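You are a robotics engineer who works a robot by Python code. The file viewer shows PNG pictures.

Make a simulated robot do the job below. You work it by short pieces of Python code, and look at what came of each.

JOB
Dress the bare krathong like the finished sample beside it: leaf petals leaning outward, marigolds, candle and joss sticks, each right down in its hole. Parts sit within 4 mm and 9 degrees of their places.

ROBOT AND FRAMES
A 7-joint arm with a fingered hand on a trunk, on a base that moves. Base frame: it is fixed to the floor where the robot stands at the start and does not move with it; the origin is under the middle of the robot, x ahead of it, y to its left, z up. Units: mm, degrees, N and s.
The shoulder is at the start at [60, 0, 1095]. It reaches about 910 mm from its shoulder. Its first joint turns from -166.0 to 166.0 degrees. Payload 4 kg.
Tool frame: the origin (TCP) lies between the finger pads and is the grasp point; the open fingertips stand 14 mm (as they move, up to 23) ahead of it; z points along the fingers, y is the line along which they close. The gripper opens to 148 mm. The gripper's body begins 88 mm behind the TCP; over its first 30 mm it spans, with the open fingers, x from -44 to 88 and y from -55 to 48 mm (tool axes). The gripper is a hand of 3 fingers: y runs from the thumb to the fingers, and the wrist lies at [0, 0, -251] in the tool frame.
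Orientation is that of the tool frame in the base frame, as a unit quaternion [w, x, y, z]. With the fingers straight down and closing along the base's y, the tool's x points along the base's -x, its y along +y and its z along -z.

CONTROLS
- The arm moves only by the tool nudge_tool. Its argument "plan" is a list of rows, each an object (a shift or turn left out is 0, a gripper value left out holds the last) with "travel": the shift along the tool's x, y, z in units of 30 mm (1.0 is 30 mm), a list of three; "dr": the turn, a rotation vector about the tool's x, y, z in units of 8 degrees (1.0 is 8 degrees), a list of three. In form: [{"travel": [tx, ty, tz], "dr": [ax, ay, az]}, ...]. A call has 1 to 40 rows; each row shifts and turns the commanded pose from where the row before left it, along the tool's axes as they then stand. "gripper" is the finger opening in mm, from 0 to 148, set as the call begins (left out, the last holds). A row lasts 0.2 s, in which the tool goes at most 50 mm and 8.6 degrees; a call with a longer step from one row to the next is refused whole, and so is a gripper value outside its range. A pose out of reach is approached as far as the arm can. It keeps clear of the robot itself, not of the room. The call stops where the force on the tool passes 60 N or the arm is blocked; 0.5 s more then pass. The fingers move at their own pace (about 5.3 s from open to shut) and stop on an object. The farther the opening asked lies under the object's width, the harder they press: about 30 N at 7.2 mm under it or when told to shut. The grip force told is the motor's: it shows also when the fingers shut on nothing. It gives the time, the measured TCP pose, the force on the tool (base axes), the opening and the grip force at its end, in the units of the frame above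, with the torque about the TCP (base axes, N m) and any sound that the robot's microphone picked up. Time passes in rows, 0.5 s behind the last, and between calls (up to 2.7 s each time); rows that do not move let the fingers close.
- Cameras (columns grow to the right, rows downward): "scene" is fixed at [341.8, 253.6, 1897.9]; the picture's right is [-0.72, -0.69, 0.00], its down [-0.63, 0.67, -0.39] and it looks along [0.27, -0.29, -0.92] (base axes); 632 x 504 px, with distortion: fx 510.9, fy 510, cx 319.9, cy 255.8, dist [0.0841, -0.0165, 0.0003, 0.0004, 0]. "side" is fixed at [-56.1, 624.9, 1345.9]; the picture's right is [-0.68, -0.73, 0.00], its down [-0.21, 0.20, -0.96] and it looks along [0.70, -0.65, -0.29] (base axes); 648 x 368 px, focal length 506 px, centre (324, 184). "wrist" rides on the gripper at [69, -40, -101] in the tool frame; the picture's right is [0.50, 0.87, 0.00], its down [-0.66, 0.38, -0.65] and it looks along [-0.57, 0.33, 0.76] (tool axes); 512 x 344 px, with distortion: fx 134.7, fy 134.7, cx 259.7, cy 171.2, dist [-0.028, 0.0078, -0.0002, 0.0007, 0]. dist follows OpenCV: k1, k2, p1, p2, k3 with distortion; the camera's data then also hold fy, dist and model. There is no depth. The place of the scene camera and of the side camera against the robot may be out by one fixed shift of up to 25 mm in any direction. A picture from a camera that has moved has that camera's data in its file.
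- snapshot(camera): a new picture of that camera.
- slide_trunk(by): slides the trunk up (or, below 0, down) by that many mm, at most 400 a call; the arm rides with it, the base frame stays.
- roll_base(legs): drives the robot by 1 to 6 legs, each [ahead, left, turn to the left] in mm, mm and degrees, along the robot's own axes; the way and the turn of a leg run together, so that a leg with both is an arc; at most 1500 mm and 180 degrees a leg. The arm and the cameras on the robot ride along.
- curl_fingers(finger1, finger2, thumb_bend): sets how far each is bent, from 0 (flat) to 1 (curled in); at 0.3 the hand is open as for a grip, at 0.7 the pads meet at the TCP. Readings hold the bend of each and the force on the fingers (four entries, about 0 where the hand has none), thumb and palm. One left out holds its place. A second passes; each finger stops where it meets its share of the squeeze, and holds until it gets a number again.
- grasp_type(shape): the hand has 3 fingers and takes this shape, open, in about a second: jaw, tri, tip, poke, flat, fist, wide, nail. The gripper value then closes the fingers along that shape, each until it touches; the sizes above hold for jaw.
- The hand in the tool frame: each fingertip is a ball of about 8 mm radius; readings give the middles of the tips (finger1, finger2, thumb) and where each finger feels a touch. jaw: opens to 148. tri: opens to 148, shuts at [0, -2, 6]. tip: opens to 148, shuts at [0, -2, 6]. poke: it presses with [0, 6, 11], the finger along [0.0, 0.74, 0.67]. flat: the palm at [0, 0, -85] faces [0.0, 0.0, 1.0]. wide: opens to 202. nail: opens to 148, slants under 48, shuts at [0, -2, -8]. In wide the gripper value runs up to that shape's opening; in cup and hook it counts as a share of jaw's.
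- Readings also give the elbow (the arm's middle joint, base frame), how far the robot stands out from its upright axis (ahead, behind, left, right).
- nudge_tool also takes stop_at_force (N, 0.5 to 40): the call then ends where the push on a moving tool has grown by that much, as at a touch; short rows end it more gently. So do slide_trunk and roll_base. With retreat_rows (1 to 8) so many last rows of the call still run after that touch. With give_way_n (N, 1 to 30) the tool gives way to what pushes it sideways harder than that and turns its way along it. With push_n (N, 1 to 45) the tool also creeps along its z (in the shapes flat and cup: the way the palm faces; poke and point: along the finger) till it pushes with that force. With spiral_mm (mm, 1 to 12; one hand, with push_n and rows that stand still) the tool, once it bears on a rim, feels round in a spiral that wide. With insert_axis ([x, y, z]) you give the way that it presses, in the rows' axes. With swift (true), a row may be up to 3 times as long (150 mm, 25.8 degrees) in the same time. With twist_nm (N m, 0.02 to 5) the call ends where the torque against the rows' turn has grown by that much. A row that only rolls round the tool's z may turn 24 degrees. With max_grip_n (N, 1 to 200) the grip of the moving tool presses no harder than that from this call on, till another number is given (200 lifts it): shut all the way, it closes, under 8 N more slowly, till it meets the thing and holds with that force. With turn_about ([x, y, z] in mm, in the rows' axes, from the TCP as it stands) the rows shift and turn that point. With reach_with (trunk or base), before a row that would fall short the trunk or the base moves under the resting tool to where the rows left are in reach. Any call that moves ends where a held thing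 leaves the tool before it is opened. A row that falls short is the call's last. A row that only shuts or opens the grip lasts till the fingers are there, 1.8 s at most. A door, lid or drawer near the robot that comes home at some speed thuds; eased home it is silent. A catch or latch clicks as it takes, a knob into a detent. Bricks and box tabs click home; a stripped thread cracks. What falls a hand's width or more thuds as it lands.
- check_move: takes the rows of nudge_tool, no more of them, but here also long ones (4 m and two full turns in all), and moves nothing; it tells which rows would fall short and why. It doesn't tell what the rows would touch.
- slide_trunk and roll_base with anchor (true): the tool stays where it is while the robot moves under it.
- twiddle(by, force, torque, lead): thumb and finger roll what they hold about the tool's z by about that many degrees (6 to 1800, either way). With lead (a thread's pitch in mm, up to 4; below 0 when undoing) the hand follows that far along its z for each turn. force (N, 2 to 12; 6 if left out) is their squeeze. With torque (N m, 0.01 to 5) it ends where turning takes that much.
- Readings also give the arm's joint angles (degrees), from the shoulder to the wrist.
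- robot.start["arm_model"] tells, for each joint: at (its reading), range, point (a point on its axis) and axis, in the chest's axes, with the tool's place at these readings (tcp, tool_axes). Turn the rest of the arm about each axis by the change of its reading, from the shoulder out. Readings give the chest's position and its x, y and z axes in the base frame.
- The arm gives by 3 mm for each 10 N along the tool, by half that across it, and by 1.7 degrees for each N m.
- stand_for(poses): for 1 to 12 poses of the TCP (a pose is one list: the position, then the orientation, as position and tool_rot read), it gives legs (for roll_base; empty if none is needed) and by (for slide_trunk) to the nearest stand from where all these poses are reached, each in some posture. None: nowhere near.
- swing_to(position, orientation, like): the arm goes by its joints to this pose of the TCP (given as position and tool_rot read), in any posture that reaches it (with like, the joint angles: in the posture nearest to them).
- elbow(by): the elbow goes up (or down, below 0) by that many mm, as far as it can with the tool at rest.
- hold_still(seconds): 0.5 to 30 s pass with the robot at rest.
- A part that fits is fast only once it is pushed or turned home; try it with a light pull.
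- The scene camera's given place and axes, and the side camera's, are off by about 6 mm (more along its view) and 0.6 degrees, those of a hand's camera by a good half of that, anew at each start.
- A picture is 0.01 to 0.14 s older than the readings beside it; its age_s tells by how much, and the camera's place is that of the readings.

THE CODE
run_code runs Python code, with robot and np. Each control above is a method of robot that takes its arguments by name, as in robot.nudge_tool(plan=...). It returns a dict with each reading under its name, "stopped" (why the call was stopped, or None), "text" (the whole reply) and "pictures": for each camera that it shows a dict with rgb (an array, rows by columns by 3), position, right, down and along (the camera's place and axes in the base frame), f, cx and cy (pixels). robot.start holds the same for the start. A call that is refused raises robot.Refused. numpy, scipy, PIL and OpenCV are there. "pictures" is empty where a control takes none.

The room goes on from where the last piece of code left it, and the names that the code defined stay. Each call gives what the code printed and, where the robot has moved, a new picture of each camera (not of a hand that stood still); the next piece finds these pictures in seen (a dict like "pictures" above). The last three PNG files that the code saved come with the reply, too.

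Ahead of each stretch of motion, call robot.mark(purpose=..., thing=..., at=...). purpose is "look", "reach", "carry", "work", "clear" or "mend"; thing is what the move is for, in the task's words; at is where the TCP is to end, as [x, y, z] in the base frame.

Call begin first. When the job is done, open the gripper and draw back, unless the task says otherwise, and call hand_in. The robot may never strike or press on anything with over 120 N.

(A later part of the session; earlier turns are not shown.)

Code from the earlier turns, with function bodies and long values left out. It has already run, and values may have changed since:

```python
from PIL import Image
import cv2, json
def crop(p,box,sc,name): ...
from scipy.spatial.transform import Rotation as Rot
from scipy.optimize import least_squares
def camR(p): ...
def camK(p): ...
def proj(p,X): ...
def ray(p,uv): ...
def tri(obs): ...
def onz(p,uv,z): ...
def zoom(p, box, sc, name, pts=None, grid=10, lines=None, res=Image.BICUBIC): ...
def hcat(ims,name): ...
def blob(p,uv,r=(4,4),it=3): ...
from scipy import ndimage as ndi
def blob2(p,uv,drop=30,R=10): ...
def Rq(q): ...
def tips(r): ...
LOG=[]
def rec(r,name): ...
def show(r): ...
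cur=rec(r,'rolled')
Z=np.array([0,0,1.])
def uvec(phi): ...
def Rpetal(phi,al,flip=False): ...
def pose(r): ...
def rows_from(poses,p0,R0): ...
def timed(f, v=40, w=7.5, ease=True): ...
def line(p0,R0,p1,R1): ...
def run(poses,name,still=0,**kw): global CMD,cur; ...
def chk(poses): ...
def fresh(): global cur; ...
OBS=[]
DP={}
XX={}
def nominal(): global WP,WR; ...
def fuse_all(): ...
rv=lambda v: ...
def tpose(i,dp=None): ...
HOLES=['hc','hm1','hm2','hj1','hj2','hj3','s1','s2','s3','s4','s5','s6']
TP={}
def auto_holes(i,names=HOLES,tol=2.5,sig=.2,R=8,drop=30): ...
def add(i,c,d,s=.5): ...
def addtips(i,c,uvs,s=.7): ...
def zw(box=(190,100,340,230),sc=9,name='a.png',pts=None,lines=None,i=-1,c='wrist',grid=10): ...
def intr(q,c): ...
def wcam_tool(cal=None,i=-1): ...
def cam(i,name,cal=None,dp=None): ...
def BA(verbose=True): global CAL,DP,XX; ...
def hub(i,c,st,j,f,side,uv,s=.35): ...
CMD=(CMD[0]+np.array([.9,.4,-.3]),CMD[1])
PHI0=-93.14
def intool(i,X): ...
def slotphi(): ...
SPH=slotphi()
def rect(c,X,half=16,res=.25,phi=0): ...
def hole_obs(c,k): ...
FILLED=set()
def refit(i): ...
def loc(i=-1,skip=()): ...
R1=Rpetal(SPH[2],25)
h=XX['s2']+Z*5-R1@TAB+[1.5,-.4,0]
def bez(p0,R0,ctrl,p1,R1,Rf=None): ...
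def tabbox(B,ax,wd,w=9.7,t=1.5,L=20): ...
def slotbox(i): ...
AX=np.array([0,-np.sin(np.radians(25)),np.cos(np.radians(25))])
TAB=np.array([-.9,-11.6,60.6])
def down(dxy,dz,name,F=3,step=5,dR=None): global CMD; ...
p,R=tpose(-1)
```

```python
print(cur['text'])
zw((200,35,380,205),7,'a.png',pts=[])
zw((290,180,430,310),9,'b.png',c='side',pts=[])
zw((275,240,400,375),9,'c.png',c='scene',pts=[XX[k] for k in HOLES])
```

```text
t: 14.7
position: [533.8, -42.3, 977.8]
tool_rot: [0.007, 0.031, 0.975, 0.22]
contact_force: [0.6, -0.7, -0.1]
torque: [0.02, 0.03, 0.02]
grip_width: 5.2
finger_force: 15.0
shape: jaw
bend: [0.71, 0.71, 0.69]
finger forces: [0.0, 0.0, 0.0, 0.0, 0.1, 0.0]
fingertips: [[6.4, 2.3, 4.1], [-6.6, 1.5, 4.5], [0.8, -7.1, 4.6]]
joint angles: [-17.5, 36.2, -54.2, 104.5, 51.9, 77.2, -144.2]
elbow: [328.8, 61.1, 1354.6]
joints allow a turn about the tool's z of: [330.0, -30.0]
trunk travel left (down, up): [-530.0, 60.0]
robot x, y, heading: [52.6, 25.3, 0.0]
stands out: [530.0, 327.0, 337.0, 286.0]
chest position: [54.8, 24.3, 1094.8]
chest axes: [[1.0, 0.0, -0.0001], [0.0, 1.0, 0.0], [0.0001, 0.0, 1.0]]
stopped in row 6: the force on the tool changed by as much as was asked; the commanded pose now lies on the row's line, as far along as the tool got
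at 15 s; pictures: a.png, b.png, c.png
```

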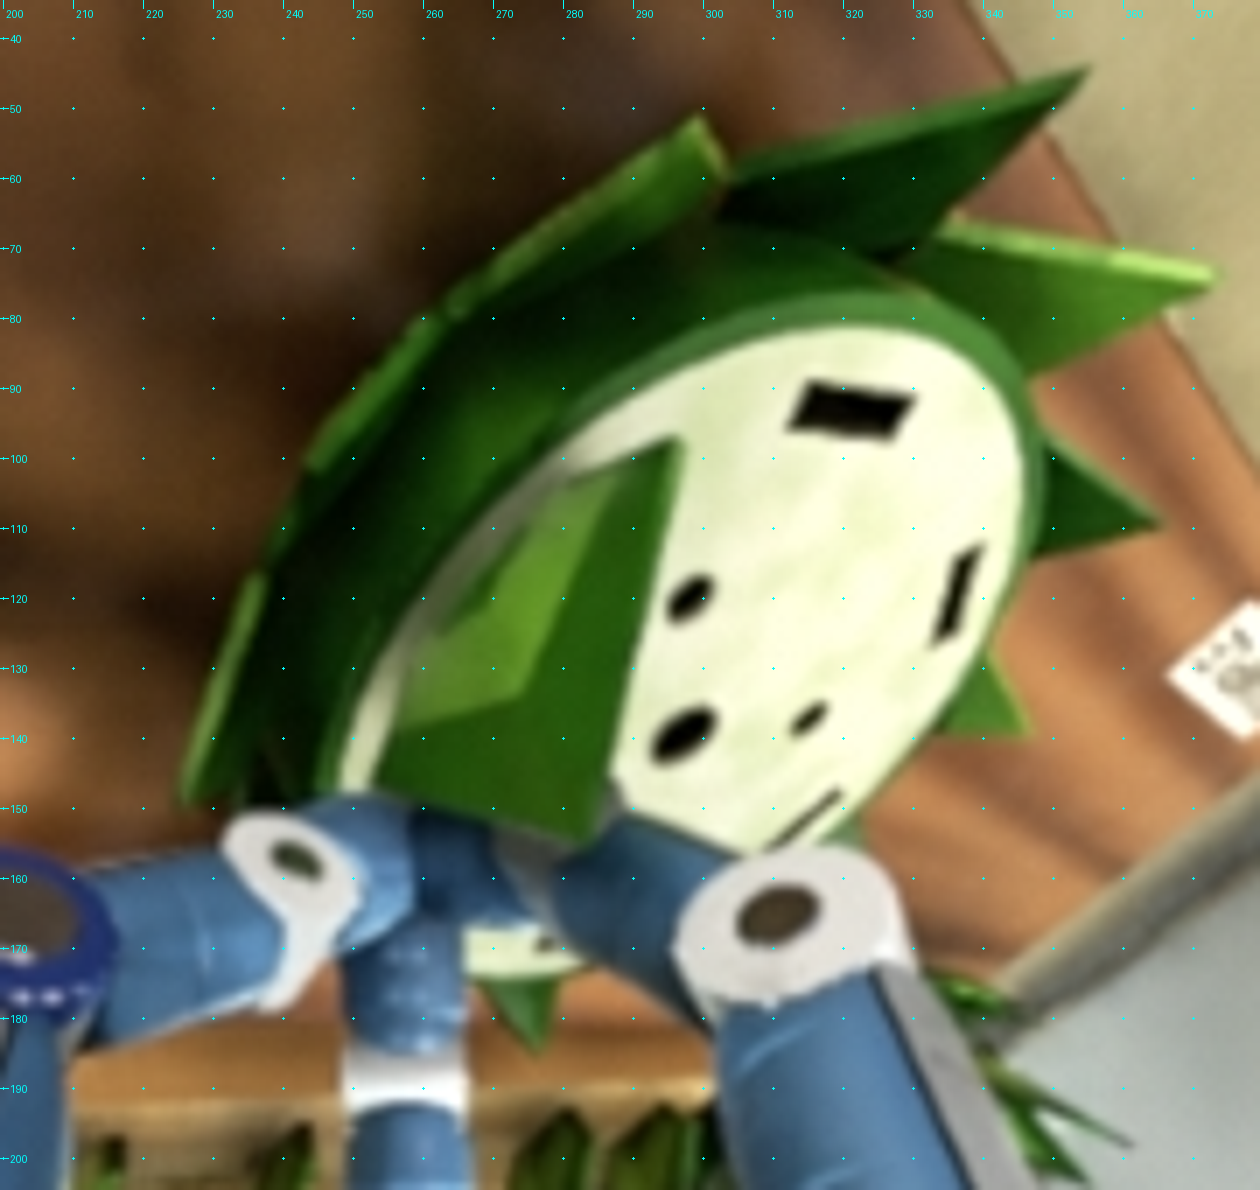

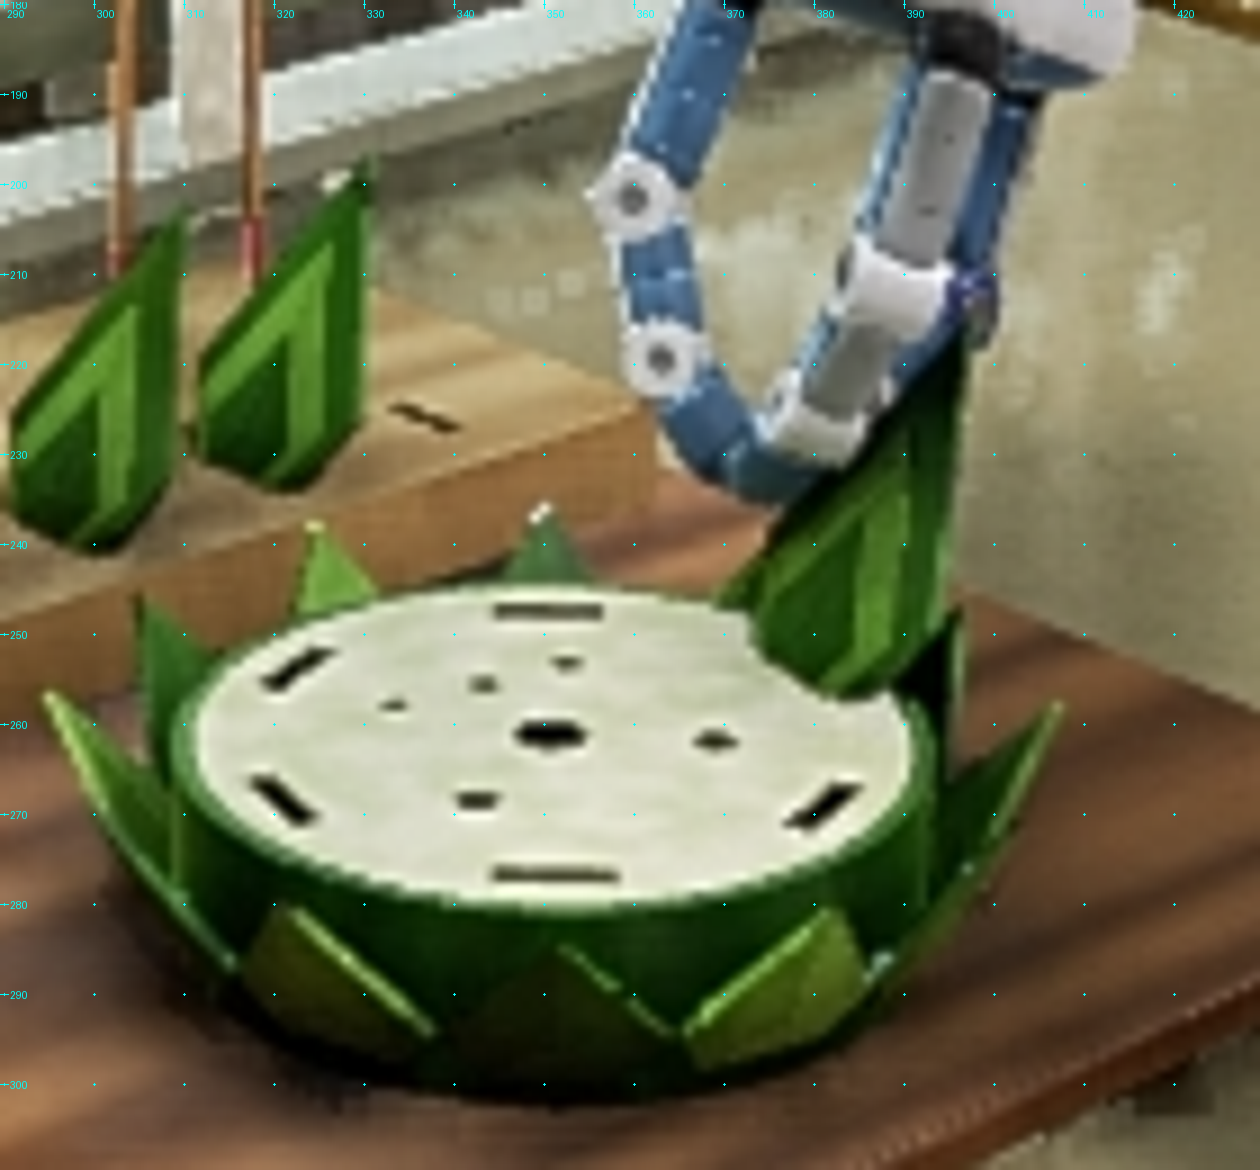

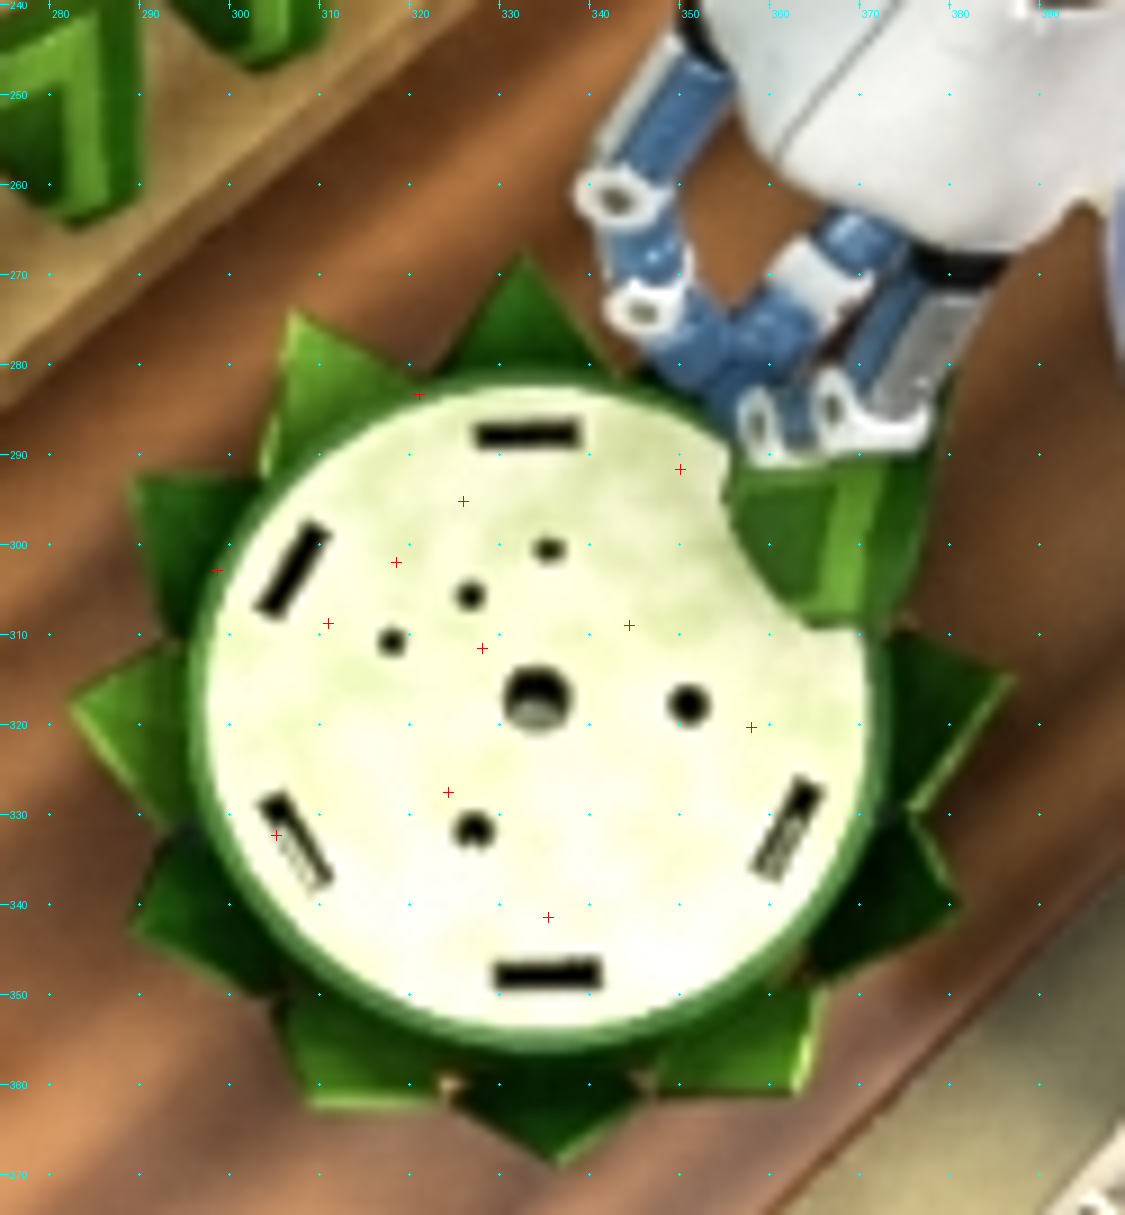

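```python
i=len(LOG)-1
KL={k:XX[k]-XX['hc'] for k in HOLES};K0=XX['hc'].copy();SPH0=dict(SPH)
OBS0=list(OBS);XX0=dict(XX)
def setK(t):
    global KT,SPH
    KT=np.array(t,float)
    for k in HOLES: XX[k]=K0+[t[0],t[1],0]+rv([0,0,t[2]])@KL[k]
    SPH={j:SPH0[j]+t[2] for j in SPH0}
def locK(i=-1,skip=(),cams=('wrist','scene','side'),prior=(5,5,5)):
    # krathong pose and tool pose from the open holes
    i=i%len(LOG);L=[];t0=KT.copy()
    for c in cams:
        cc=cam(i,c)
        for k in HOLES:
            if k in skip or k in FILLED: continue
            o=hole_obs(cc,k)
            if o: L.append((c,k,o[0],{'wrist':.2,'scene':.25,'side':.3}[c]))
    def f(x):
        setK(x[6:]);cs={c:cam(i,c,dp={i:x[:6]}) for c in cams}
        return np.r_[np.ravel([(proj(cs[c],XX[k])[0]-uv)/s for c,k,uv,s in L]),x[:3]/.55,x[3:6]/.11,(x[6:]-t0)/prior]
    s=least_squares(f,np.r_[np.zeros(6),t0],loss='soft_l1',f_scale=1.5);f(s.x);DP[i]=s.x[:6]
    print('K',KT,'dp',DP[i],' '.join('%s.%s:%.2f'%(c[:2],k,np.linalg.norm(r)*sg) for (c,k,uv,sg),r in zip(L,s.fun[:-9].reshape(-1,2))))
a=onz(cam(i,'scene'),[(334.2,317.1),(333,287.8),(335.3,347.9)],K0[2]);d=a[1]-a[2]
setK([*(a[0]-K0)[:2],np.degrees(np.arctan2(d[1],d[0]))-SPH0[1]]);print(KT)
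FILLED.add('s2');locK();locK()
cw,cs,cc=cam(i,'wrist'),cam(i,'side'),cam(i,'scene')
def petal_pts(base,phi,al):
    R=Rpetal(phi,al);return [base+R@np.array(q,float) for q in [(14,0,0),(29,0,-21),(0,0,-82),(-29,0,-21),(-14,0,0),(14,0,0)]]
Ls=[petal_pts(XX['s2'],SPH[2],28.5)]
X,e=tri([(cw,np.array((283,155.3))),(cs,np.array((396.8,216.5)))]);d=X-XX['s2'];print(X,e,d@uvec(SPH[2]),d@uvec(SPH[2]+90),d[2])
print(intool(i,Ls[0]))
hcat([zw((235,85,315,170),9,None,pts=[],lines=Ls),zw((360,205,410,265),13,None,c='side',pts=[],lines=Ls)],'a.png')
```

```text
[-16.07   0.09 -11.68]
K [-15.92  -0.25 -11.62] dp [-0.31 -1.11  0.37  0.02  0.02 -0.02] wr.hc:0.12 wr.hm1:0.10 wr.hm2:0.06 wr.s3:0.27 wr.s4:0.18 wr.s5:0.53 sc.hc:0.22 sc.hm1:0.24 sc.hm2:0.19 sc.hj1:0.26 sc.hj2:0.17 sc.hj3:0.10 sc.s1:0.14 sc.s3:0.09 sc.s4:0.15 sc.s5:1.00 sc.s6:0.18 si.hc:0.12 si.hm1:0.15 si.hm2:0.09 si.hj1:0.12 si.hj2:0.25 si.hj3:0.17 si.s3:0.03 si.s4:0.27 si.s5:0.04 si.s6:0.09
K [-15.92  -0.26 -11.61] dp [-0.3  -1.12  0.37  0.02  0.02 -0.02] wr.hc:0.12 wr.hm1:0.10 wr.hm2:0.06 wr.s3:0.27 wr.s4:0.18 wr.s5:0.52 sc.hc:0.22 sc.hm1:0.25 sc.hm2:0.19 sc.hj1:0.26 sc.hj2:0.17 sc.hj3:0.10 sc.s1:0.15 sc.s3:0.13 sc.s4:0.14 sc.s5:1.00 sc.s6:0.18 si.hc:0.12 si.hm1:0.14 si.hm2:0.09 si.hj1:0.12 si.hj2:0.26 si.hj3:0.17 si.s3:0.03 si.s4:0.27 si.s5:0.03 si.s6:0.09
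[ 495.98  -61.01 1007.96] [array([-0.18, -1.74]), array([-0.32, -0.44])] 36.38369405563934 -0.6263120058436044 68.6444771381365
[[ 42.79  -0.13  43.12]
 [ 59.5    1.59  23.53]
 [ 36.94  -6.51 -39.62]
 [  2.68  -8.88  18.54]
 [ 15.36  -5.19  40.71]
 [ 42.79  -0.13  43.12]]
at 15 s; pictures: a.png
```

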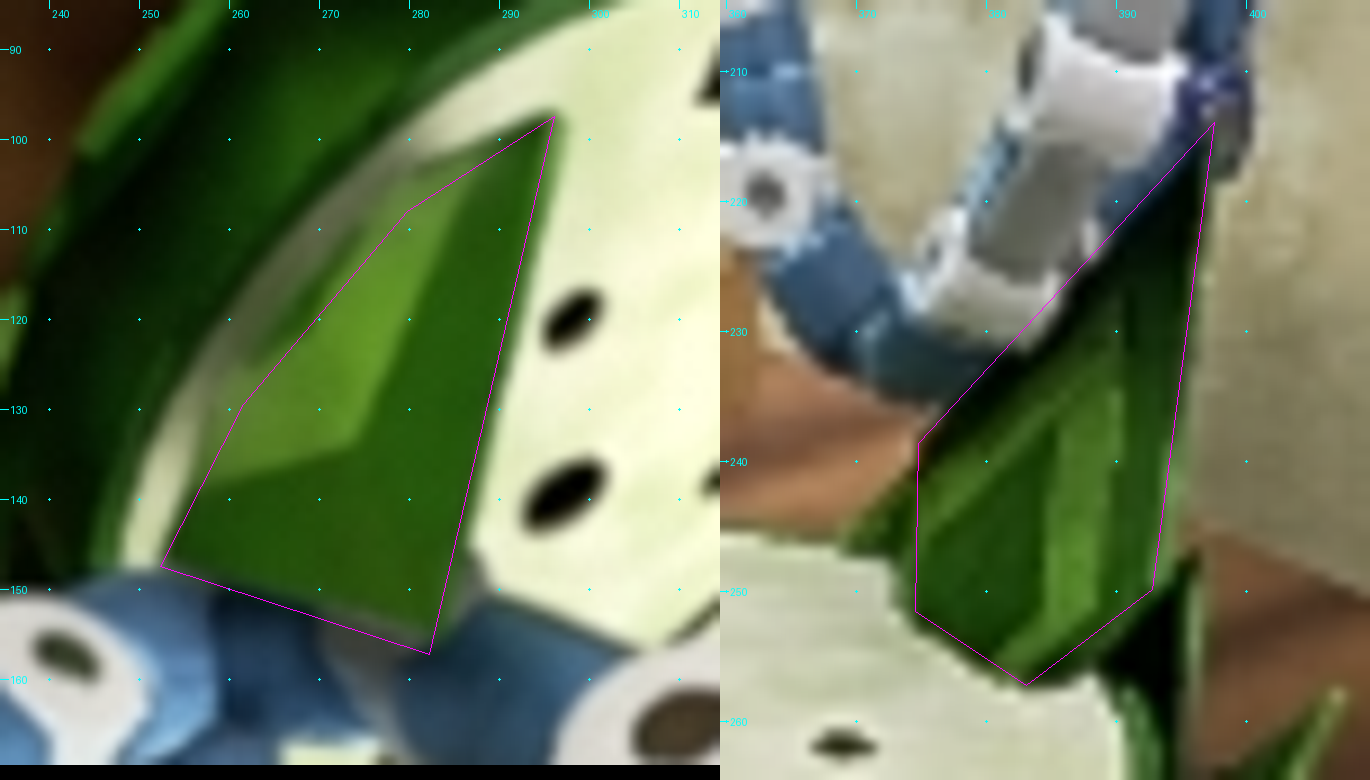

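```python
from scipy.spatial import cKDTree
print(TP)
def seg(a,b,r,st=3):
    a,b=np.array(a,float),np.array(b,float);n=max(2,int(np.linalg.norm(b-a)/st)+1)
    return np.c_[np.linspace(a,b,n),np.full(n,r)]
def hand(w):
    k=(max(w,1)-1)/43;I=lambda a,b:np.array(a)*(1-k)+np.array(b)*k
    ch=[np.array([36,-85.]),I(TP['Sp'][::2],TP['Hp'][::2]),I(TP['Sd'][::2],TP['Hd'][::2]),I([8.5,5.5],[30,6])];out=[]
    for a in (30,150,270):
        Q=[uvec(a)*r+Z*z for r,z in ch]
        out+=[seg(Q[0],Q[1],9.5),seg(Q[1],Q[2],9),seg(Q[2],Q[3],8),[np.r_[Q[1],11]],[np.r_[Q[2],10]],seg(uvec(a)*36-Z*100,-Z*100,17)]
    out+=[seg([0,0,-125],[0,0,-251],40,10),seg([30,-17,-108],[76,-44,-108],17)]
    return np.vstack(out)
def petal_cloud(base,phi,al=28.5):
    R=Rpetal(phi,al);Q=[]
    for b in np.arange(0,81,4.):
        w=np.interp(b,[0,21,81],[14,29,0.1]);Q+=[(x,0,-b) for x in np.linspace(-w,w,int(w/2)+2)]
    return np.c_[base+np.array(Q)@R.T,np.full(len(Q),2)]
RACK={'p1','p2','p3','p4','p5','m1','m2','c','j1','j2','j3'}
def obstacles():
    O={}
    for k in RACK:
        if k[0]=='p':O[k]=petal_cloud(XX['pt'+k[1]]+XX['rs6']-XX['pt6'],PHI0)
        if k[0]=='m':O[k]=np.array([np.r_[XX[k],19]])
        if k[0]=='j':O[k]=seg(XX['jb'+k[1]],XX['jt'+k[1]],2)
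        if k=='c':O[k]=seg(XX['jbc'],XX['ct'],5.5)
    for k in FILLED:
        if k[0]=='s':O[k]=petal_cloud(XX[k],SPH[int(k[1])])
        elif k[1]=='m':O[k]=np.array([np.r_[XX[k]+Z*16,19]])
        elif k[1]=='j':O[k]=seg(XX[k],XX[k]+Z*143,2)
        else:O[k]=seg(XX[k],XX[k]+Z*92,5.5)
    ring=lambda c,r,z:np.array([np.r_[c+uvec(a)*r+Z*z,1] for a in range(0,360,3)])
    O['kr']=np.vstack([ring(XX['hc'],99,9)]+[ring(XX['hc'],r,-1) for r in range(3,80,5)])
    sc=np.r_[XX['sct'][:2],K0[2]];ph=np.degrees(np.arctan2(*(XX['sp1']-sc)[1::-1]))
    O['sample']=np.vstack([ring(sc,99,9)]+[petal_cloud(sc+60*uvec(ph+60*j),ph+60*j,25) for j in range(6)]+[seg(XX[k],XX[k]-Z*140,2) for k in('sj1','sj2','sj3')])
    yy,zz=np.meshgrid(np.arange(-300,400,10.),np.arange(900,1450,10.));O['blind']=np.c_[862+.02*yy.ravel(),yy.ravel(),zz.ravel(),np.zeros(yy.size)]
    a,b=np.meshgrid(np.arange(0,140,5.),np.arange(0,360,5.));O['rack']=np.c_[XX['rk2']+a.reshape(-1,1)*uvec(PHI0+90)-b.reshape(-1,1)*uvec(PHI0),np.zeros(a.size)]
    return O
def clearance(poses,w,held=None,ignore=(),start=None,pr=True):
    O=obstacles();H=hand(w) if held is None else np.vstack([hand(w),held]);Q=[];prev=start or CMD
    for q in poses:
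        f=line(*prev,*q);Q+=[f(s) for s in (.25,.5,.75,1)];prev=q
    W=np.array([p+H[:,:3]@R.T for p,R in Q]);out={}
    for k,C in O.items():
        if k in ignore: continue
        d,j=cKDTree(C[:,:3]).query(W,distance_upper_bound=120);d=d-np.r_[C[:,3],0][j]-H[:,3]
        if d.min()<30: out[k]=(round(float(d.min()),1),int(np.argmin(d.min(1))//4))
    if pr:print('clear',len(poses),out)
    return out
def spline(pts,Rs,rad=25):
    # polyline with rounded corners; Rs[k] is a function 0..1 -> R for leg k
    pts=[np.array(q,float) for q in pts];Ls=np.array([np.linalg.norm(b-a) for a,b in zip(pts,pts[1:])]);c=np.r_[0,np.cumsum(Ls)]
    rads=np.broadcast_to(rad,len(pts)-2)
    pl=lambda t:np.array([np.interp(t,c,[q[k] for q in pts]) for k in range(3)])
    def f(s):
        t=s*c[-1];p=pl(t)
        for k in range(1,len(pts)-1):
            r=min(rads[k-1],Ls[k-1]*(1 if k==1 else .5),Ls[k]*(1 if k==len(pts)-2 else .5))
            if abs(t-c[k])<r:
                u=(t-c[k]+r)/2/r;p=(1-u)**2*pl(c[k]-r)+2*u*(1-u)*pts[k]+u*u*pl(c[k]+r)
        k=min(len(Ls)-1,np.searchsorted(c,t,side='right')-1);R=Rs[k]
        return p,(R((t-c[k])/Ls[k]) if callable(R) else R)
    return f
def slerp(A,B): f=line(Z,A,Z,B);return lambda s:f(s)[1]
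def gpetal(n,flip=False):
    R=Rpetal(PHI0,28.3,flip);return XX['pt%d'%n]+R@np.array([0,3.2,37.5]),R
CMD=tpose(-1);p0,R0=CMD;g,Rg=gpetal(5)
path=timed(spline([p0,p0-R0[:,2]*62+[8,0,0],g-Rg[:,2]*72,g],[R0,slerp(R0,Rg),Rg],22),v=36)
clearance(path,7);clearance(path,34);chk(path)
R1=Rpetal(SPH[1],25);chk([(g,Rg),(g+Z*60,Rg),(XX['s1']+Z*20-R1@TAB,R1),(XX['s1']-Z*20-R1@TAB,R1)])
```

```text
{'Op': array([ 66.45,   8.4 , -46.05]), 'Od': array([ 78.12,   8.  , -14.37]), 'Hp': array([ 55.31,   8.94, -40.87]), 'Hd': array([44.61,  8.26, -8.32]), 'Sp': array([ 41.63,   9.11, -38.14]), 'Sd': array([25.21,  8.7 , -8.54])}
clear 10 {'p4': (25.8, 9), 'p5': (-1.9, 8), 's2': (1.3, 0), 'kr': (16.9, 0), 'rack': (20.1, 9)}
clear 10 {'p4': (25.5, 9), 'p5': (5.9, 9), 's2': (8.9, 0), 'kr': (8.0, 0), 'rack': (13.5, 9)}
every row is in reach
fingertips at the last pose, as now bent (base frame): [[682.0, -54.0, 963.0], [694.0, -54.0, 963.0], [687.0, -62.0, 958.0]]
every row is in reach
fingertips at the last pose, as now bent (base frame): [[566.0, -25.0, 977.0], [575.0, -16.0, 977.0], [576.0, -26.0, 973.0]]
at 15 s; pictures: scene, wrist, side
```

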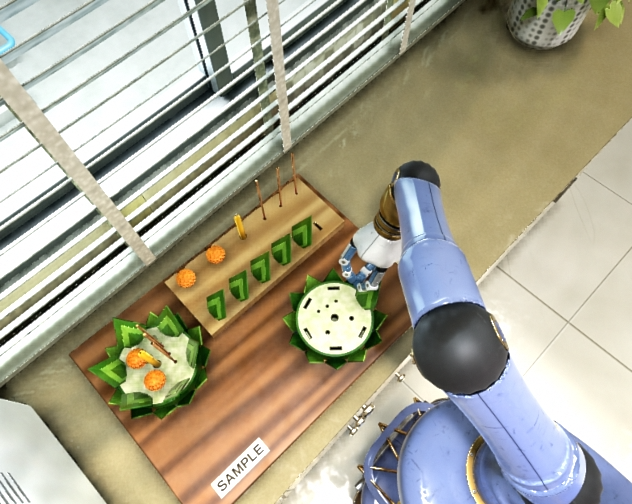

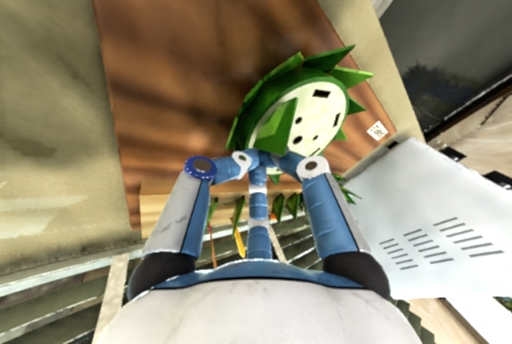

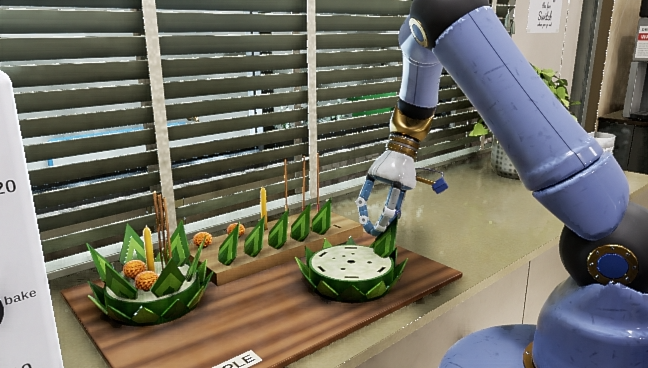

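```python
def timed2(f,v=45,w=8,v0=12,v1=9,k=.45):
    ss=np.linspace(0,1,401);Q=[f(s) for s in ss]
    dl=np.array([np.linalg.norm(b[0]-a[0]) for a,b in zip(Q,Q[1:])]);da=np.array([np.degrees(Rot.from_matrix(a[1].T@b[1]).magnitude()) for a,b in zip(Q,Q[1:])])
    l=np.cumsum(dl);an=np.cumsum(da);vv=np.minimum(v,np.minimum(v0+1.5*k*l,v1+k*(l[-1]-l)));ww=np.minimum(w,4+.5*np.minimum(an,an[-1]-an))
    c=np.r_[0,np.cumsum(np.maximum(dl/vv,da/ww)+1e-9)];n=int(np.ceil(c[-1]))
    return [f(min(1,s)) for s in np.interp(np.arange(1,n+1)/n*c[-1],c,ss)]
def mark(pu,th,at): robot.mark(purpose=pu,thing=th,at=[round(float(x),1) for x in at])
q=p0-R0[:,2]*50+[8,0,0]
mark('clear','leaf petal',q)
run(timed2(line(p0,R0,q,R0),v0=6,v1=25),'back2',gripper=34)
mark('reach','leaf petal',g)
path=timed2(spline([q,g-Rg[:,2]*75,g],[slerp(R0,Rg),Rg],22),v0=25)
clearance(path,34);run(path,'at5');locK()
def addj(i,d):
    i=i%len(LOG);add(i,'wrist',d,.4)
B5=XX['pt5']+XX['rs6']-XX['pt6']
def petal_pts(base,phi,al):
    R=Rpetal(phi,al);return [base+R@np.array(q,float) for q in [(15,0,0),(29,0,-21),(0,0,-80.5),(-29,0,-21),(-15,0,0),(15,0,0)]]
print(intool(-1,[B5,XX['pt5']]))
zw((210,110,310,210),9,'a.png',lines=[petal_pts(B5,PHI0,28.3)])
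```

```text
back2 n 3 stop None t 15.8 p [ 541.1  -65.3 1026.1] err [ 0.27 -0.59  2.57] [-0.24 -0.03 -0.02] F [0.1, 0.4, 0.0] grip 35.7 0.1 q [-14.8, 34.1, -55.1, 97.7, 47.9, 83.5, -140.6]
clear 7 {'p4': (25.5, 6), 'p5': (5.9, 6), 'j2': (29.9, 4), 's2': (25.7, 0), 'rack': (13.5, 6)}
at5 n 7 stop None t 17.6 p [687.7 -58.9 963.1] err [-0.64 -1.94 -0.83] [-0.17  0.12 -0.14] F [-0.2, 0.7, -0.6] grip 35.8 0.1 q [-0.4, 58.9, -43.3, 59.9, 60.5, 90.5, -127.7]
K [-15.92  -0.28 -11.78] dp [-0.19 -0.27 -0.09 -0.02  0.01  0.1 ] wr.hj2:0.12 wr.hj3:0.22 wr.s5:0.11 wr.s6:0.26 sc.hc:0.20 sc.hm1:0.23 sc.hm2:0.15 sc.hj1:0.15 sc.hj2:0.20 sc.hj3:0.12 sc.s1:0.24 sc.s3:0.22 sc.s4:0.25 sc.s5:0.83 sc.s6:0.26 si.hc:0.10 si.hm1:0.15 si.hm2:0.05 si.hj1:0.12 si.hj2:0.17 si.hj3:0.16 si.s3:0.07 si.s4:0.21 si.s5:0.06 si.s6:0.15
[[  0.8   -0.62  41.7 ]
 [ -0.12  -0.85 -38.07]]
at 18 s; pictures: scene, wrist, side, a.png
```

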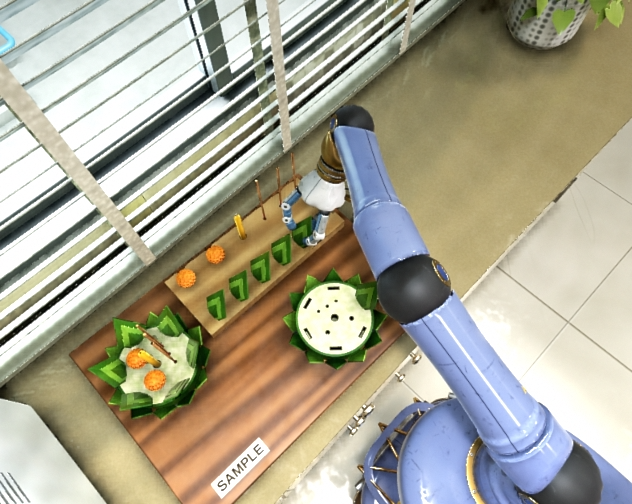

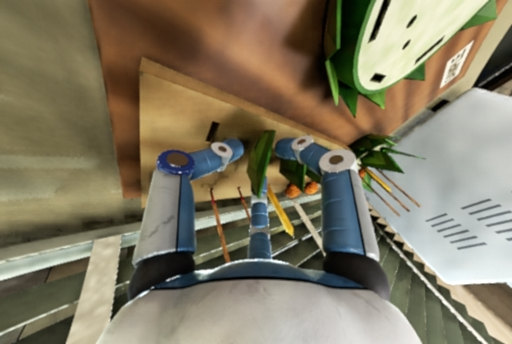

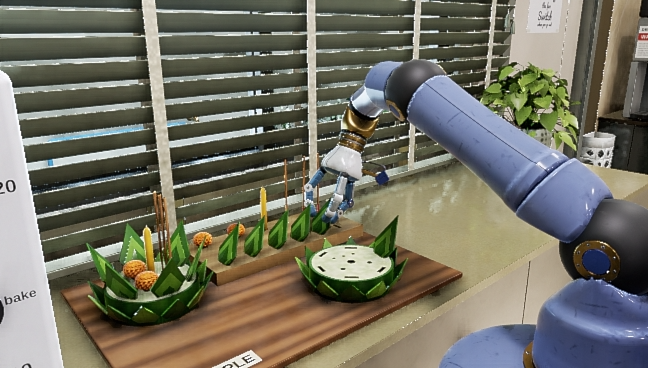

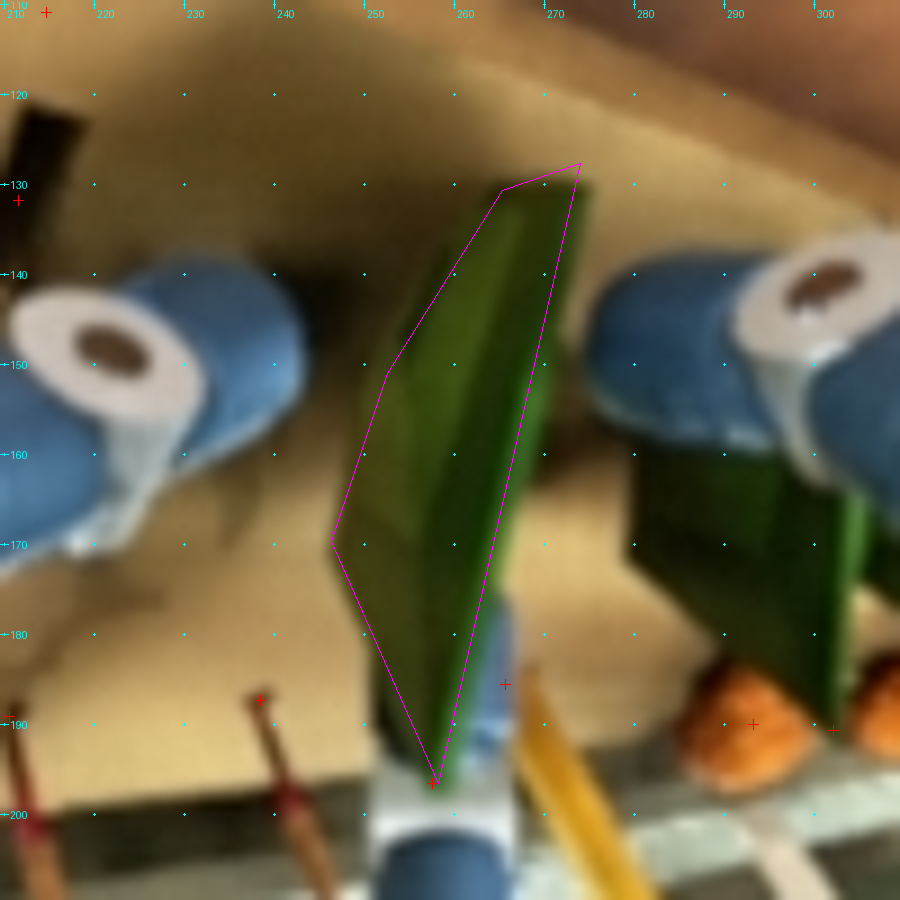

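```python
CMD=tpose(-1)
run([(CMD[0]+CMD[1]@[0,2,0],CMD[1])],'shut5',still=1,gripper=0,max_grip_n=6);print(cur['text']);locK()
print(intool(-1,[B5,XX['pt5']]))
zw((210,110,310,210),9,'a.png',lines=[petal_pts(B5,PHI0,28.3)])
```

```text
shut5 n 2 stop None t 18.5 p [687.8 -58.1 963.5] err [-0.35 -0.99  0.31] [-0.19 -0.13 -0.12] F [-0.6, -0.6, 0.8] grip 18.5 0.1 q [-1.4, 59.0, -45.0, 60.3, 61.6, 91.1, -128.0]
t: 18.5
position: [687.8, -58.1, 963.5]
tool_rot: [0.007, 0.028, 0.97, 0.241]
contact_force: [-0.6, -0.6, 0.8]
torque: [0.02, 0.02, 0.02]
grip_width: 18.5
finger_force: 0.1
shape: jaw
bend: [0.65, 0.66, 0.64]
finger forces: [0.1, 0.1, 0.0, 0.0, 0.0, 0.1]
fingertips: [[15.1, 9.4, 6.1], [-12.3, 8.0, 6.3], [0.1, -17.8, 6.5]]
joint angles: [-1.4, 59.0, -45.0, 60.3, 61.6, 91.1, -128.0]
elbow: [414.6, 6.4, 1247.9]
joints allow a turn about the tool's z of: [300.0, -50.0]
trunk travel left (down, up): [-530.0, 60.0]
robot x, y, heading: [52.6, 25.4, 0.0]
stands out: [688.0, 327.0, 337.0, 286.0]
chest position: [54.8, 24.3, 1094.5]
chest axes: [[1.0, 0.0, -0.0001], [0.0, 1.0, -0.0001], [0.0001, 0.0001, 1.0]]
K [-15.88  -0.32 -11.57] dp [-0.41  0.3   0.56  0.01  0.05 -0.05] wr.hj2:0.08 wr.hj3:0.30 wr.s5:0.15 wr.s6:0.02 sc.hc:0.17 sc.hm1:0.29 sc.hm2:0.15 sc.hj1:0.22 sc.hj2:0.20 sc.hj3:0.12 sc.s1:0.18 sc.s3:0.06 sc.s4:0.12 sc.s5:0.92 sc.s6:0.19 si.hc:0.09 si.hm1:0.15 si.hm2:0.11 si.hj1:0.13 si.hj2:0.17 si.hj3:0.12 si.s3:0.03 si.s4:0.28 si.s5:0.02 si.s6:0.11
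[[  0.24  -3.45  42.58]
 [ -0.87  -3.85 -37.19]]
at 19 s; pictures: scene, wrist, side, a.png
```

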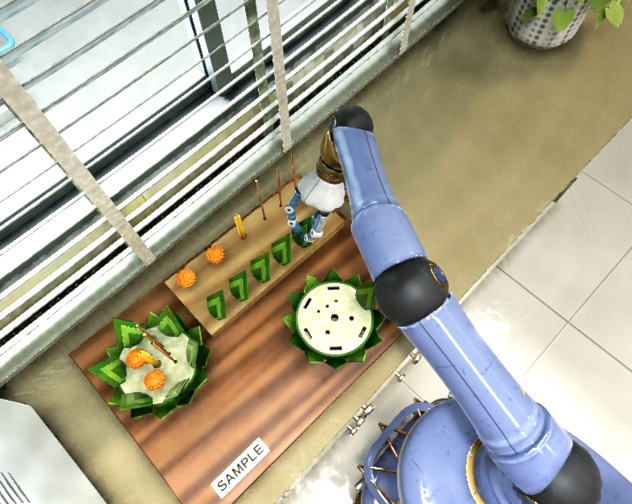

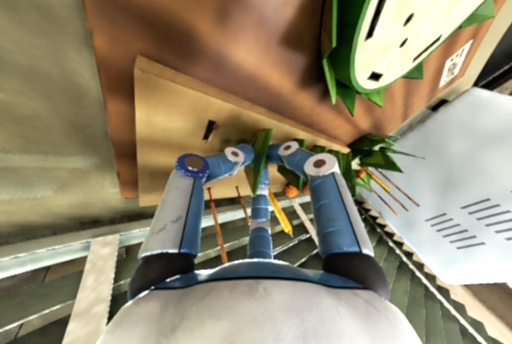

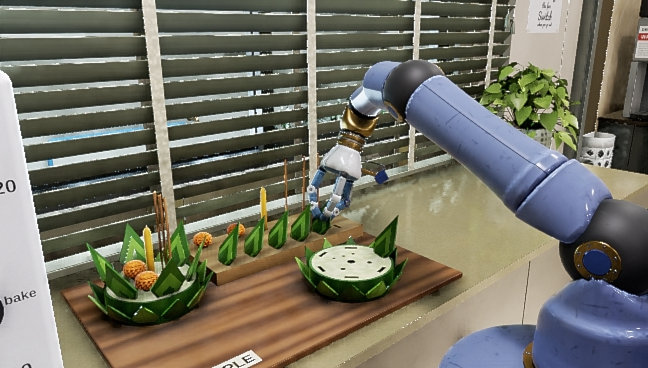

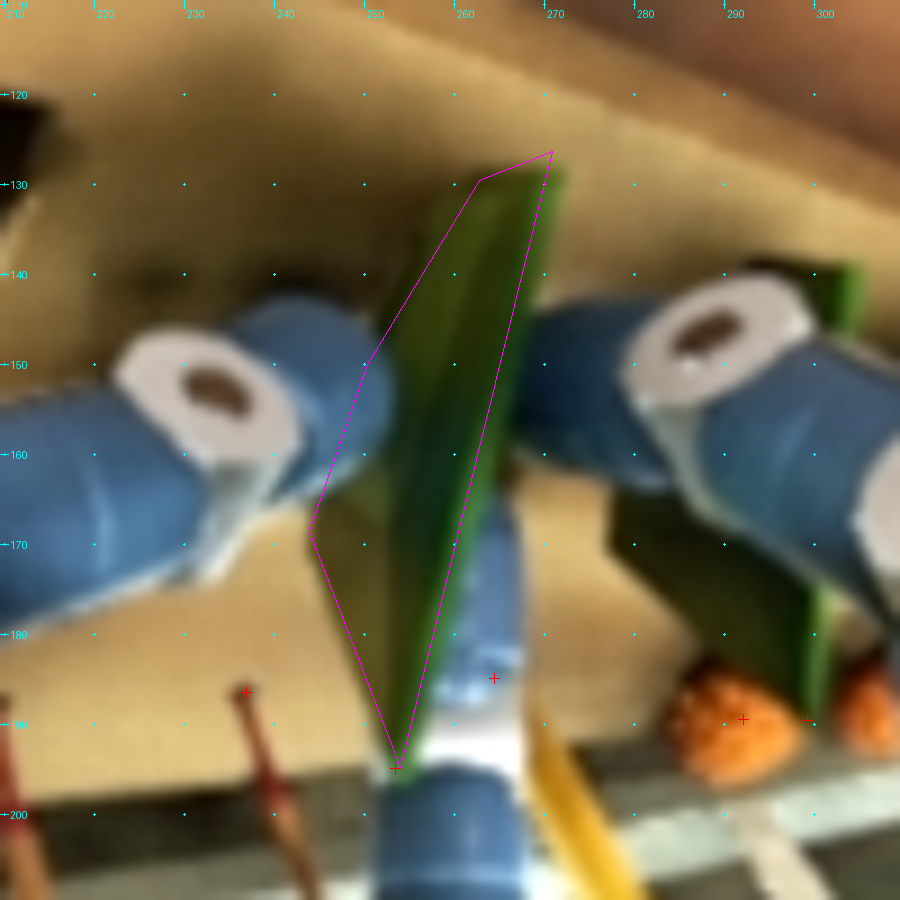

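```python
def fing(): print({k:cur.get(k) for k in('grip_width','finger_force','finger forces','fingertips','touch')})
run([],'shut5b',still=1,gripper=0);fing();locK()
print(intool(-1,[B5,XX['pt5']]))
zw((210,110,310,210),9,'a.png',lines=[petal_pts(B5,PHI0,28.3)])
```

```text
shut5b n 1 stop None t 19.5 p [687.8 -57.8 963.5] err [-0.35 -0.69  0.31] [-0.19 -0.13 -0.12] F [0.7, 1.3, 0.4] grip 7.3 5.8 q [-1.4, 59.0, -45.0, 60.4, 61.6, 91.1, -128.0]
{'grip_width': 7.3, 'finger_force': 5.8, 'finger forces': [3.6, 4.7, 0.1, 0.0, 5.5, 0.0], 'fingertips': [[6.6, 4.7, 4.8], [-6.2, 3.9, 5.2], [0.3, -12.0, 6.5]], 'touch': [[5.2, 0.1, 5.2], [-3.7, 0.6, 4.9], [-0.7, -7.1, 6.2]]}
K [-15.88  -0.33 -11.62] dp [-0.35  0.33  0.52  0.02  0.05 -0.03] wr.hj2:0.13 wr.hj3:0.34 wr.s5:0.11 wr.s6:0.04 sc.hc:0.17 sc.hm1:0.28 sc.hm2:0.14 sc.hj1:0.20 sc.hj2:0.22 sc.hj3:0.12 sc.s1:0.19 sc.s3:0.12 sc.s4:0.14 sc.s5:0.90 sc.s6:0.21 si.hc:0.09 si.hm1:0.14 si.hm2:0.10 si.hj1:0.12 si.hj2:0.17 si.hj3:0.15 si.s3:0.02 si.s4:0.25 si.s5:0.01 si.s6:0.11
[[  0.22  -3.54  42.41]
 [ -0.87  -3.94 -37.36]]
at 19 s; pictures: scene, wrist, side, a.png
```

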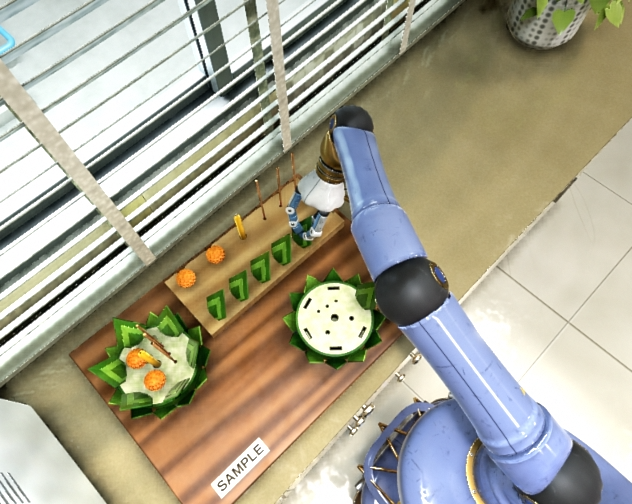

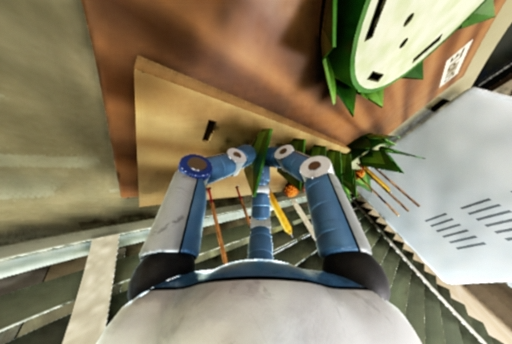

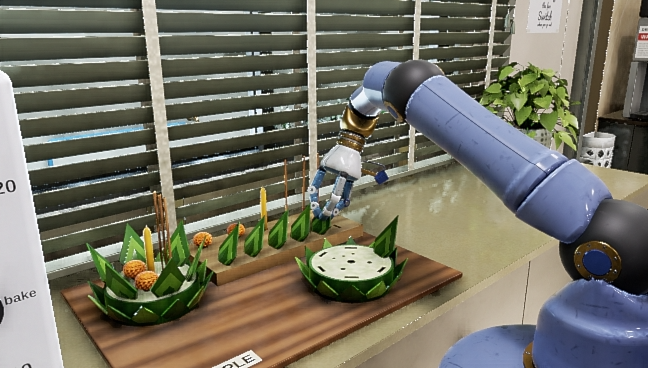

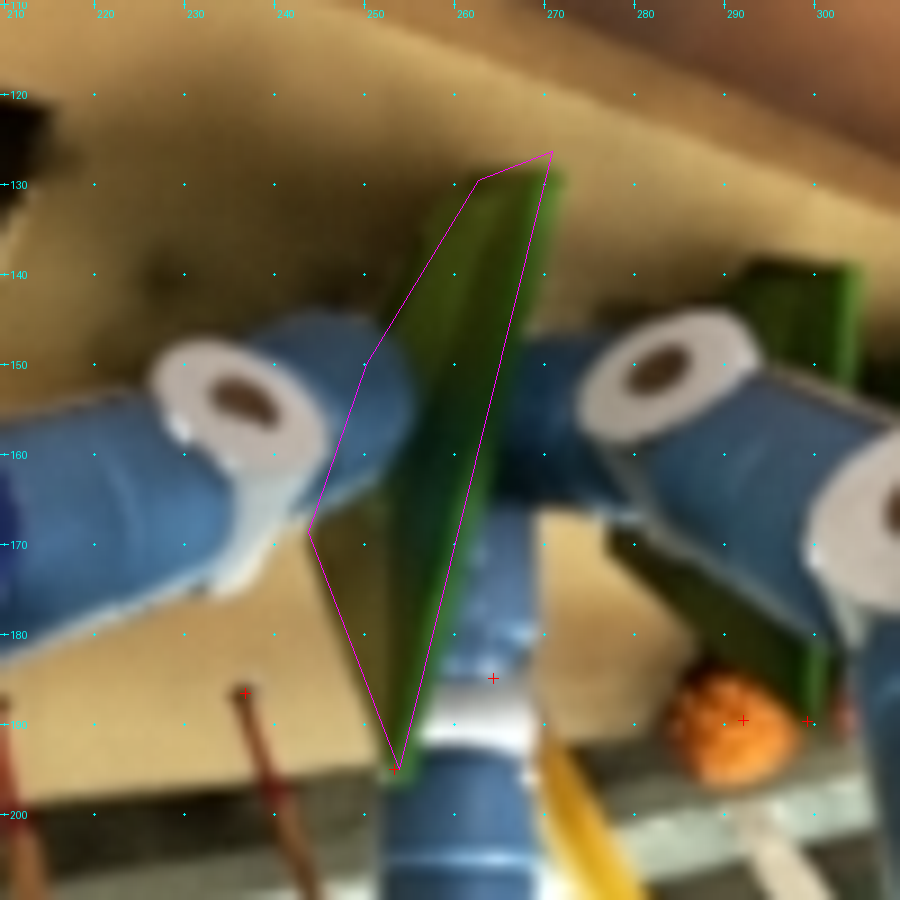

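```python
def heldpetal(flip=False):
    Q=[]
    for b in np.arange(0,81,5.):
        w=np.interp(b,[0,21,81],[14,29,0.1]);Q+=[(x,-3.3,42.5-b,2.5) for x in np.linspace(-w,w,int(w/3)+2)]
    for x in(-9,0,9):Q+=list(seg([x,-3.3,42.5],[x,-3.3+(8.4 if flip else -8.4),60.6],1.5))
    return np.array(Q)
def carry_petal(n,s,phi,flip=False,go=True,up=72,via=None,hov=7,phi0=PHI0):
    global CMD
    RACK.discard('p%d'%n);CMD=tpose(-1);p0,R0=CMD
    R1=Rpetal(phi,25,flip);h=XX['s%d'%s]+Z*hov-R1@TAB
    E=Rot.from_matrix(Rpetal(phi0,28.3,flip).T@R0).as_rotvec()
    big=abs(phi-phi0)>90
    Rf=lambda t:Rpetal(phi0+(phi-phi0)*t,28.3-3.3*t-(16*np.sin(np.pi*t) if big else 0),flip)@Rot.from_rotvec(E*(1-t)).as_matrix()
    a=p0+Z*up;b=np.r_[h[:2],max(h[2]+30,a[2])]
    if via is None: f=spline([p0,a,b,h],[R0,Rf,R1],[30,18])
    else: f=spline([p0,a,(a+b)/2+via,b,h],[R0,lambda t:Rf(t/2),lambda t:Rf(.5+t/2),R1],[30,60,18])
    path=timed2(f,v0=9,v1=6)
    clearance(path,1,heldpetal(flip),ignore=['rack'])
    if not go: chk(path);return path
    mark('carry','leaf petal',h-Z*(hov+19));run(path,'hov%d'%s);viewtab(s,flip)
def viewtab(s,flip=False,**kw):
    locK(skip=['s%d'%s],**kw);p,R=tpose(-1);B=p+R@TAB;d=B-XX['s%d'%s];ax=AX*[1,-1 if flip else 1,1]
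    print('tab-slot',d,'rad,tan',d@uvec(SPH[s]),d@uvec(SPH[s]+90),'rot err',np.degrees(Rot.from_matrix(R@Rpetal(SPH[s],25,flip).T).as_rotvec()))
    Ls=tabbox(B,R@ax,R[:,0],w=9.1)+[slotbox(s)];ims=[]
    for c,hw,sc in(('wrist',24,14),('side',17,16),('scene',17,16)):
        u,v=proj(cam(-1,c),B)[0].round().astype(int);hh=336//sc
        ims.append([zw((u-hw,v-hh,u+hw,v+hh),sc,None,c=c,pts=[],lines=l) for l in(None,Ls)])
    W=sum(i[0].width for i in ims);o=Image.new('RGB',(W,1344));x=0
    for a,b in ims:o.paste(a,(x,0));o.paste(b,(x,672));x+=a.width
    o.save('a.png');return d
carry_petal(5,1,SPH[1],go=False);
```

```text
clear 12 {'p4': (9.2, 3), 's2': (25.6, 11), 'kr': (5.7, 11)}
every row is in reach
fingertips at the last pose, as now bent (base frame): [[564.0, -22.0, 1006.0], [574.0, -13.0, 1006.0], [580.0, -28.0, 997.0]]
at 19 s; pictures: scene, wrist, side
```

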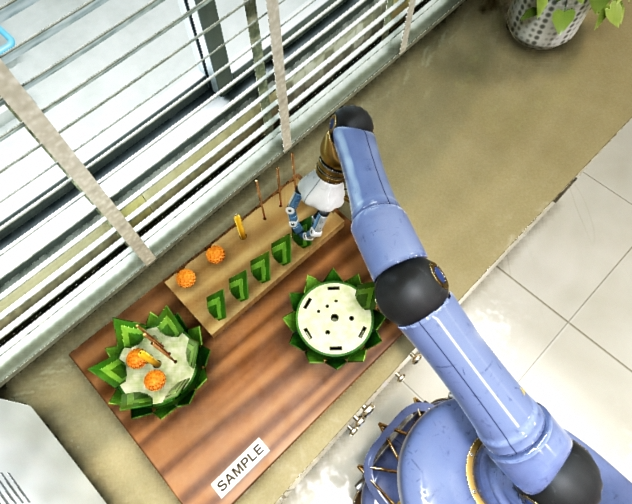

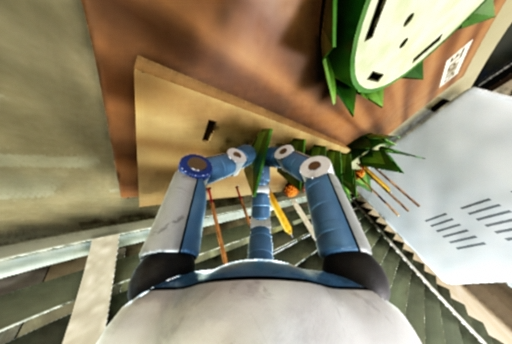

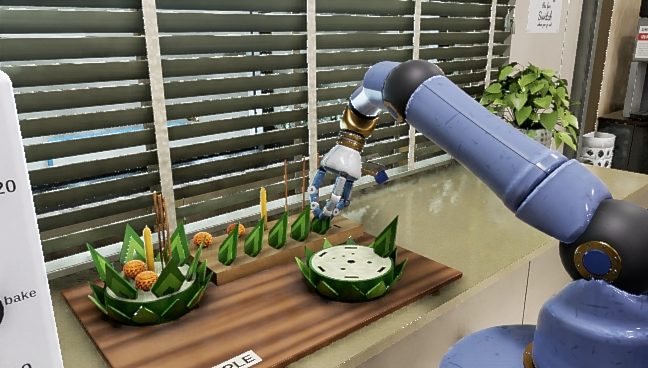

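```python
carry_petal(5,1,SPH[1]);fing()
```

```text
clear 12 {'p4': (9.2, 3), 's2': (25.6, 11), 'kr': (5.7, 11)}
hov1 n 12 stop None t 22.3 p [ 574.5  -20.1 1008.2] err [0.52 2.3  2.08] [ 0.18 -0.13  0.05] F [-0.2, -0.6, 0.1] grip 7.5 6.3 q [-6.8, 42.2, -32.4, 75.9, 30.4, 92.1, -163.4]
K [-15.91  -0.31 -11.69] dp [ 0.09 -0.45 -0.43 -0.03 -0.01  0.  ] wr.hc:0.15 wr.hm1:0.11 wr.s3:0.11 wr.s4:0.06 sc.hc:0.19 sc.hm1:0.24 sc.hm2:0.15 sc.hj1:0.14 sc.hj2:0.19 sc.hj3:0.11 sc.s3:0.17 sc.s4:0.18 sc.s5:0.89 sc.s6:0.22 si.hc:0.10 si.hm1:0.14 si.hm2:0.08 si.hj1:0.13 si.hj2:0.13 si.hj3:0.16 si.s3:0.04 si.s4:0.23 si.s5:0.02 si.s6:0.12
tab-slot [0.69 2.21 8.57] rad,tan -1.0809055952227031 2.045778275848192 rot err [ 0.08 -0.15  0.1 ]
{'grip_width': 7.5, 'finger_force': 6.3, 'finger forces': [3.8, 4.5, 0.0, 0.1, 7.4, 0.0], 'fingertips': [[8.1, 3.8, 4.3], [-6.9, 4.5, 4.6], [0.0, -12.3, 6.0]], 'touch': [[6.6, -1.3, 5.0], [-6.4, -0.4, 6.1], [-1.2, -8.7, 5.5]]}
at 22 s; pictures: scene, wrist, side, a.png
```

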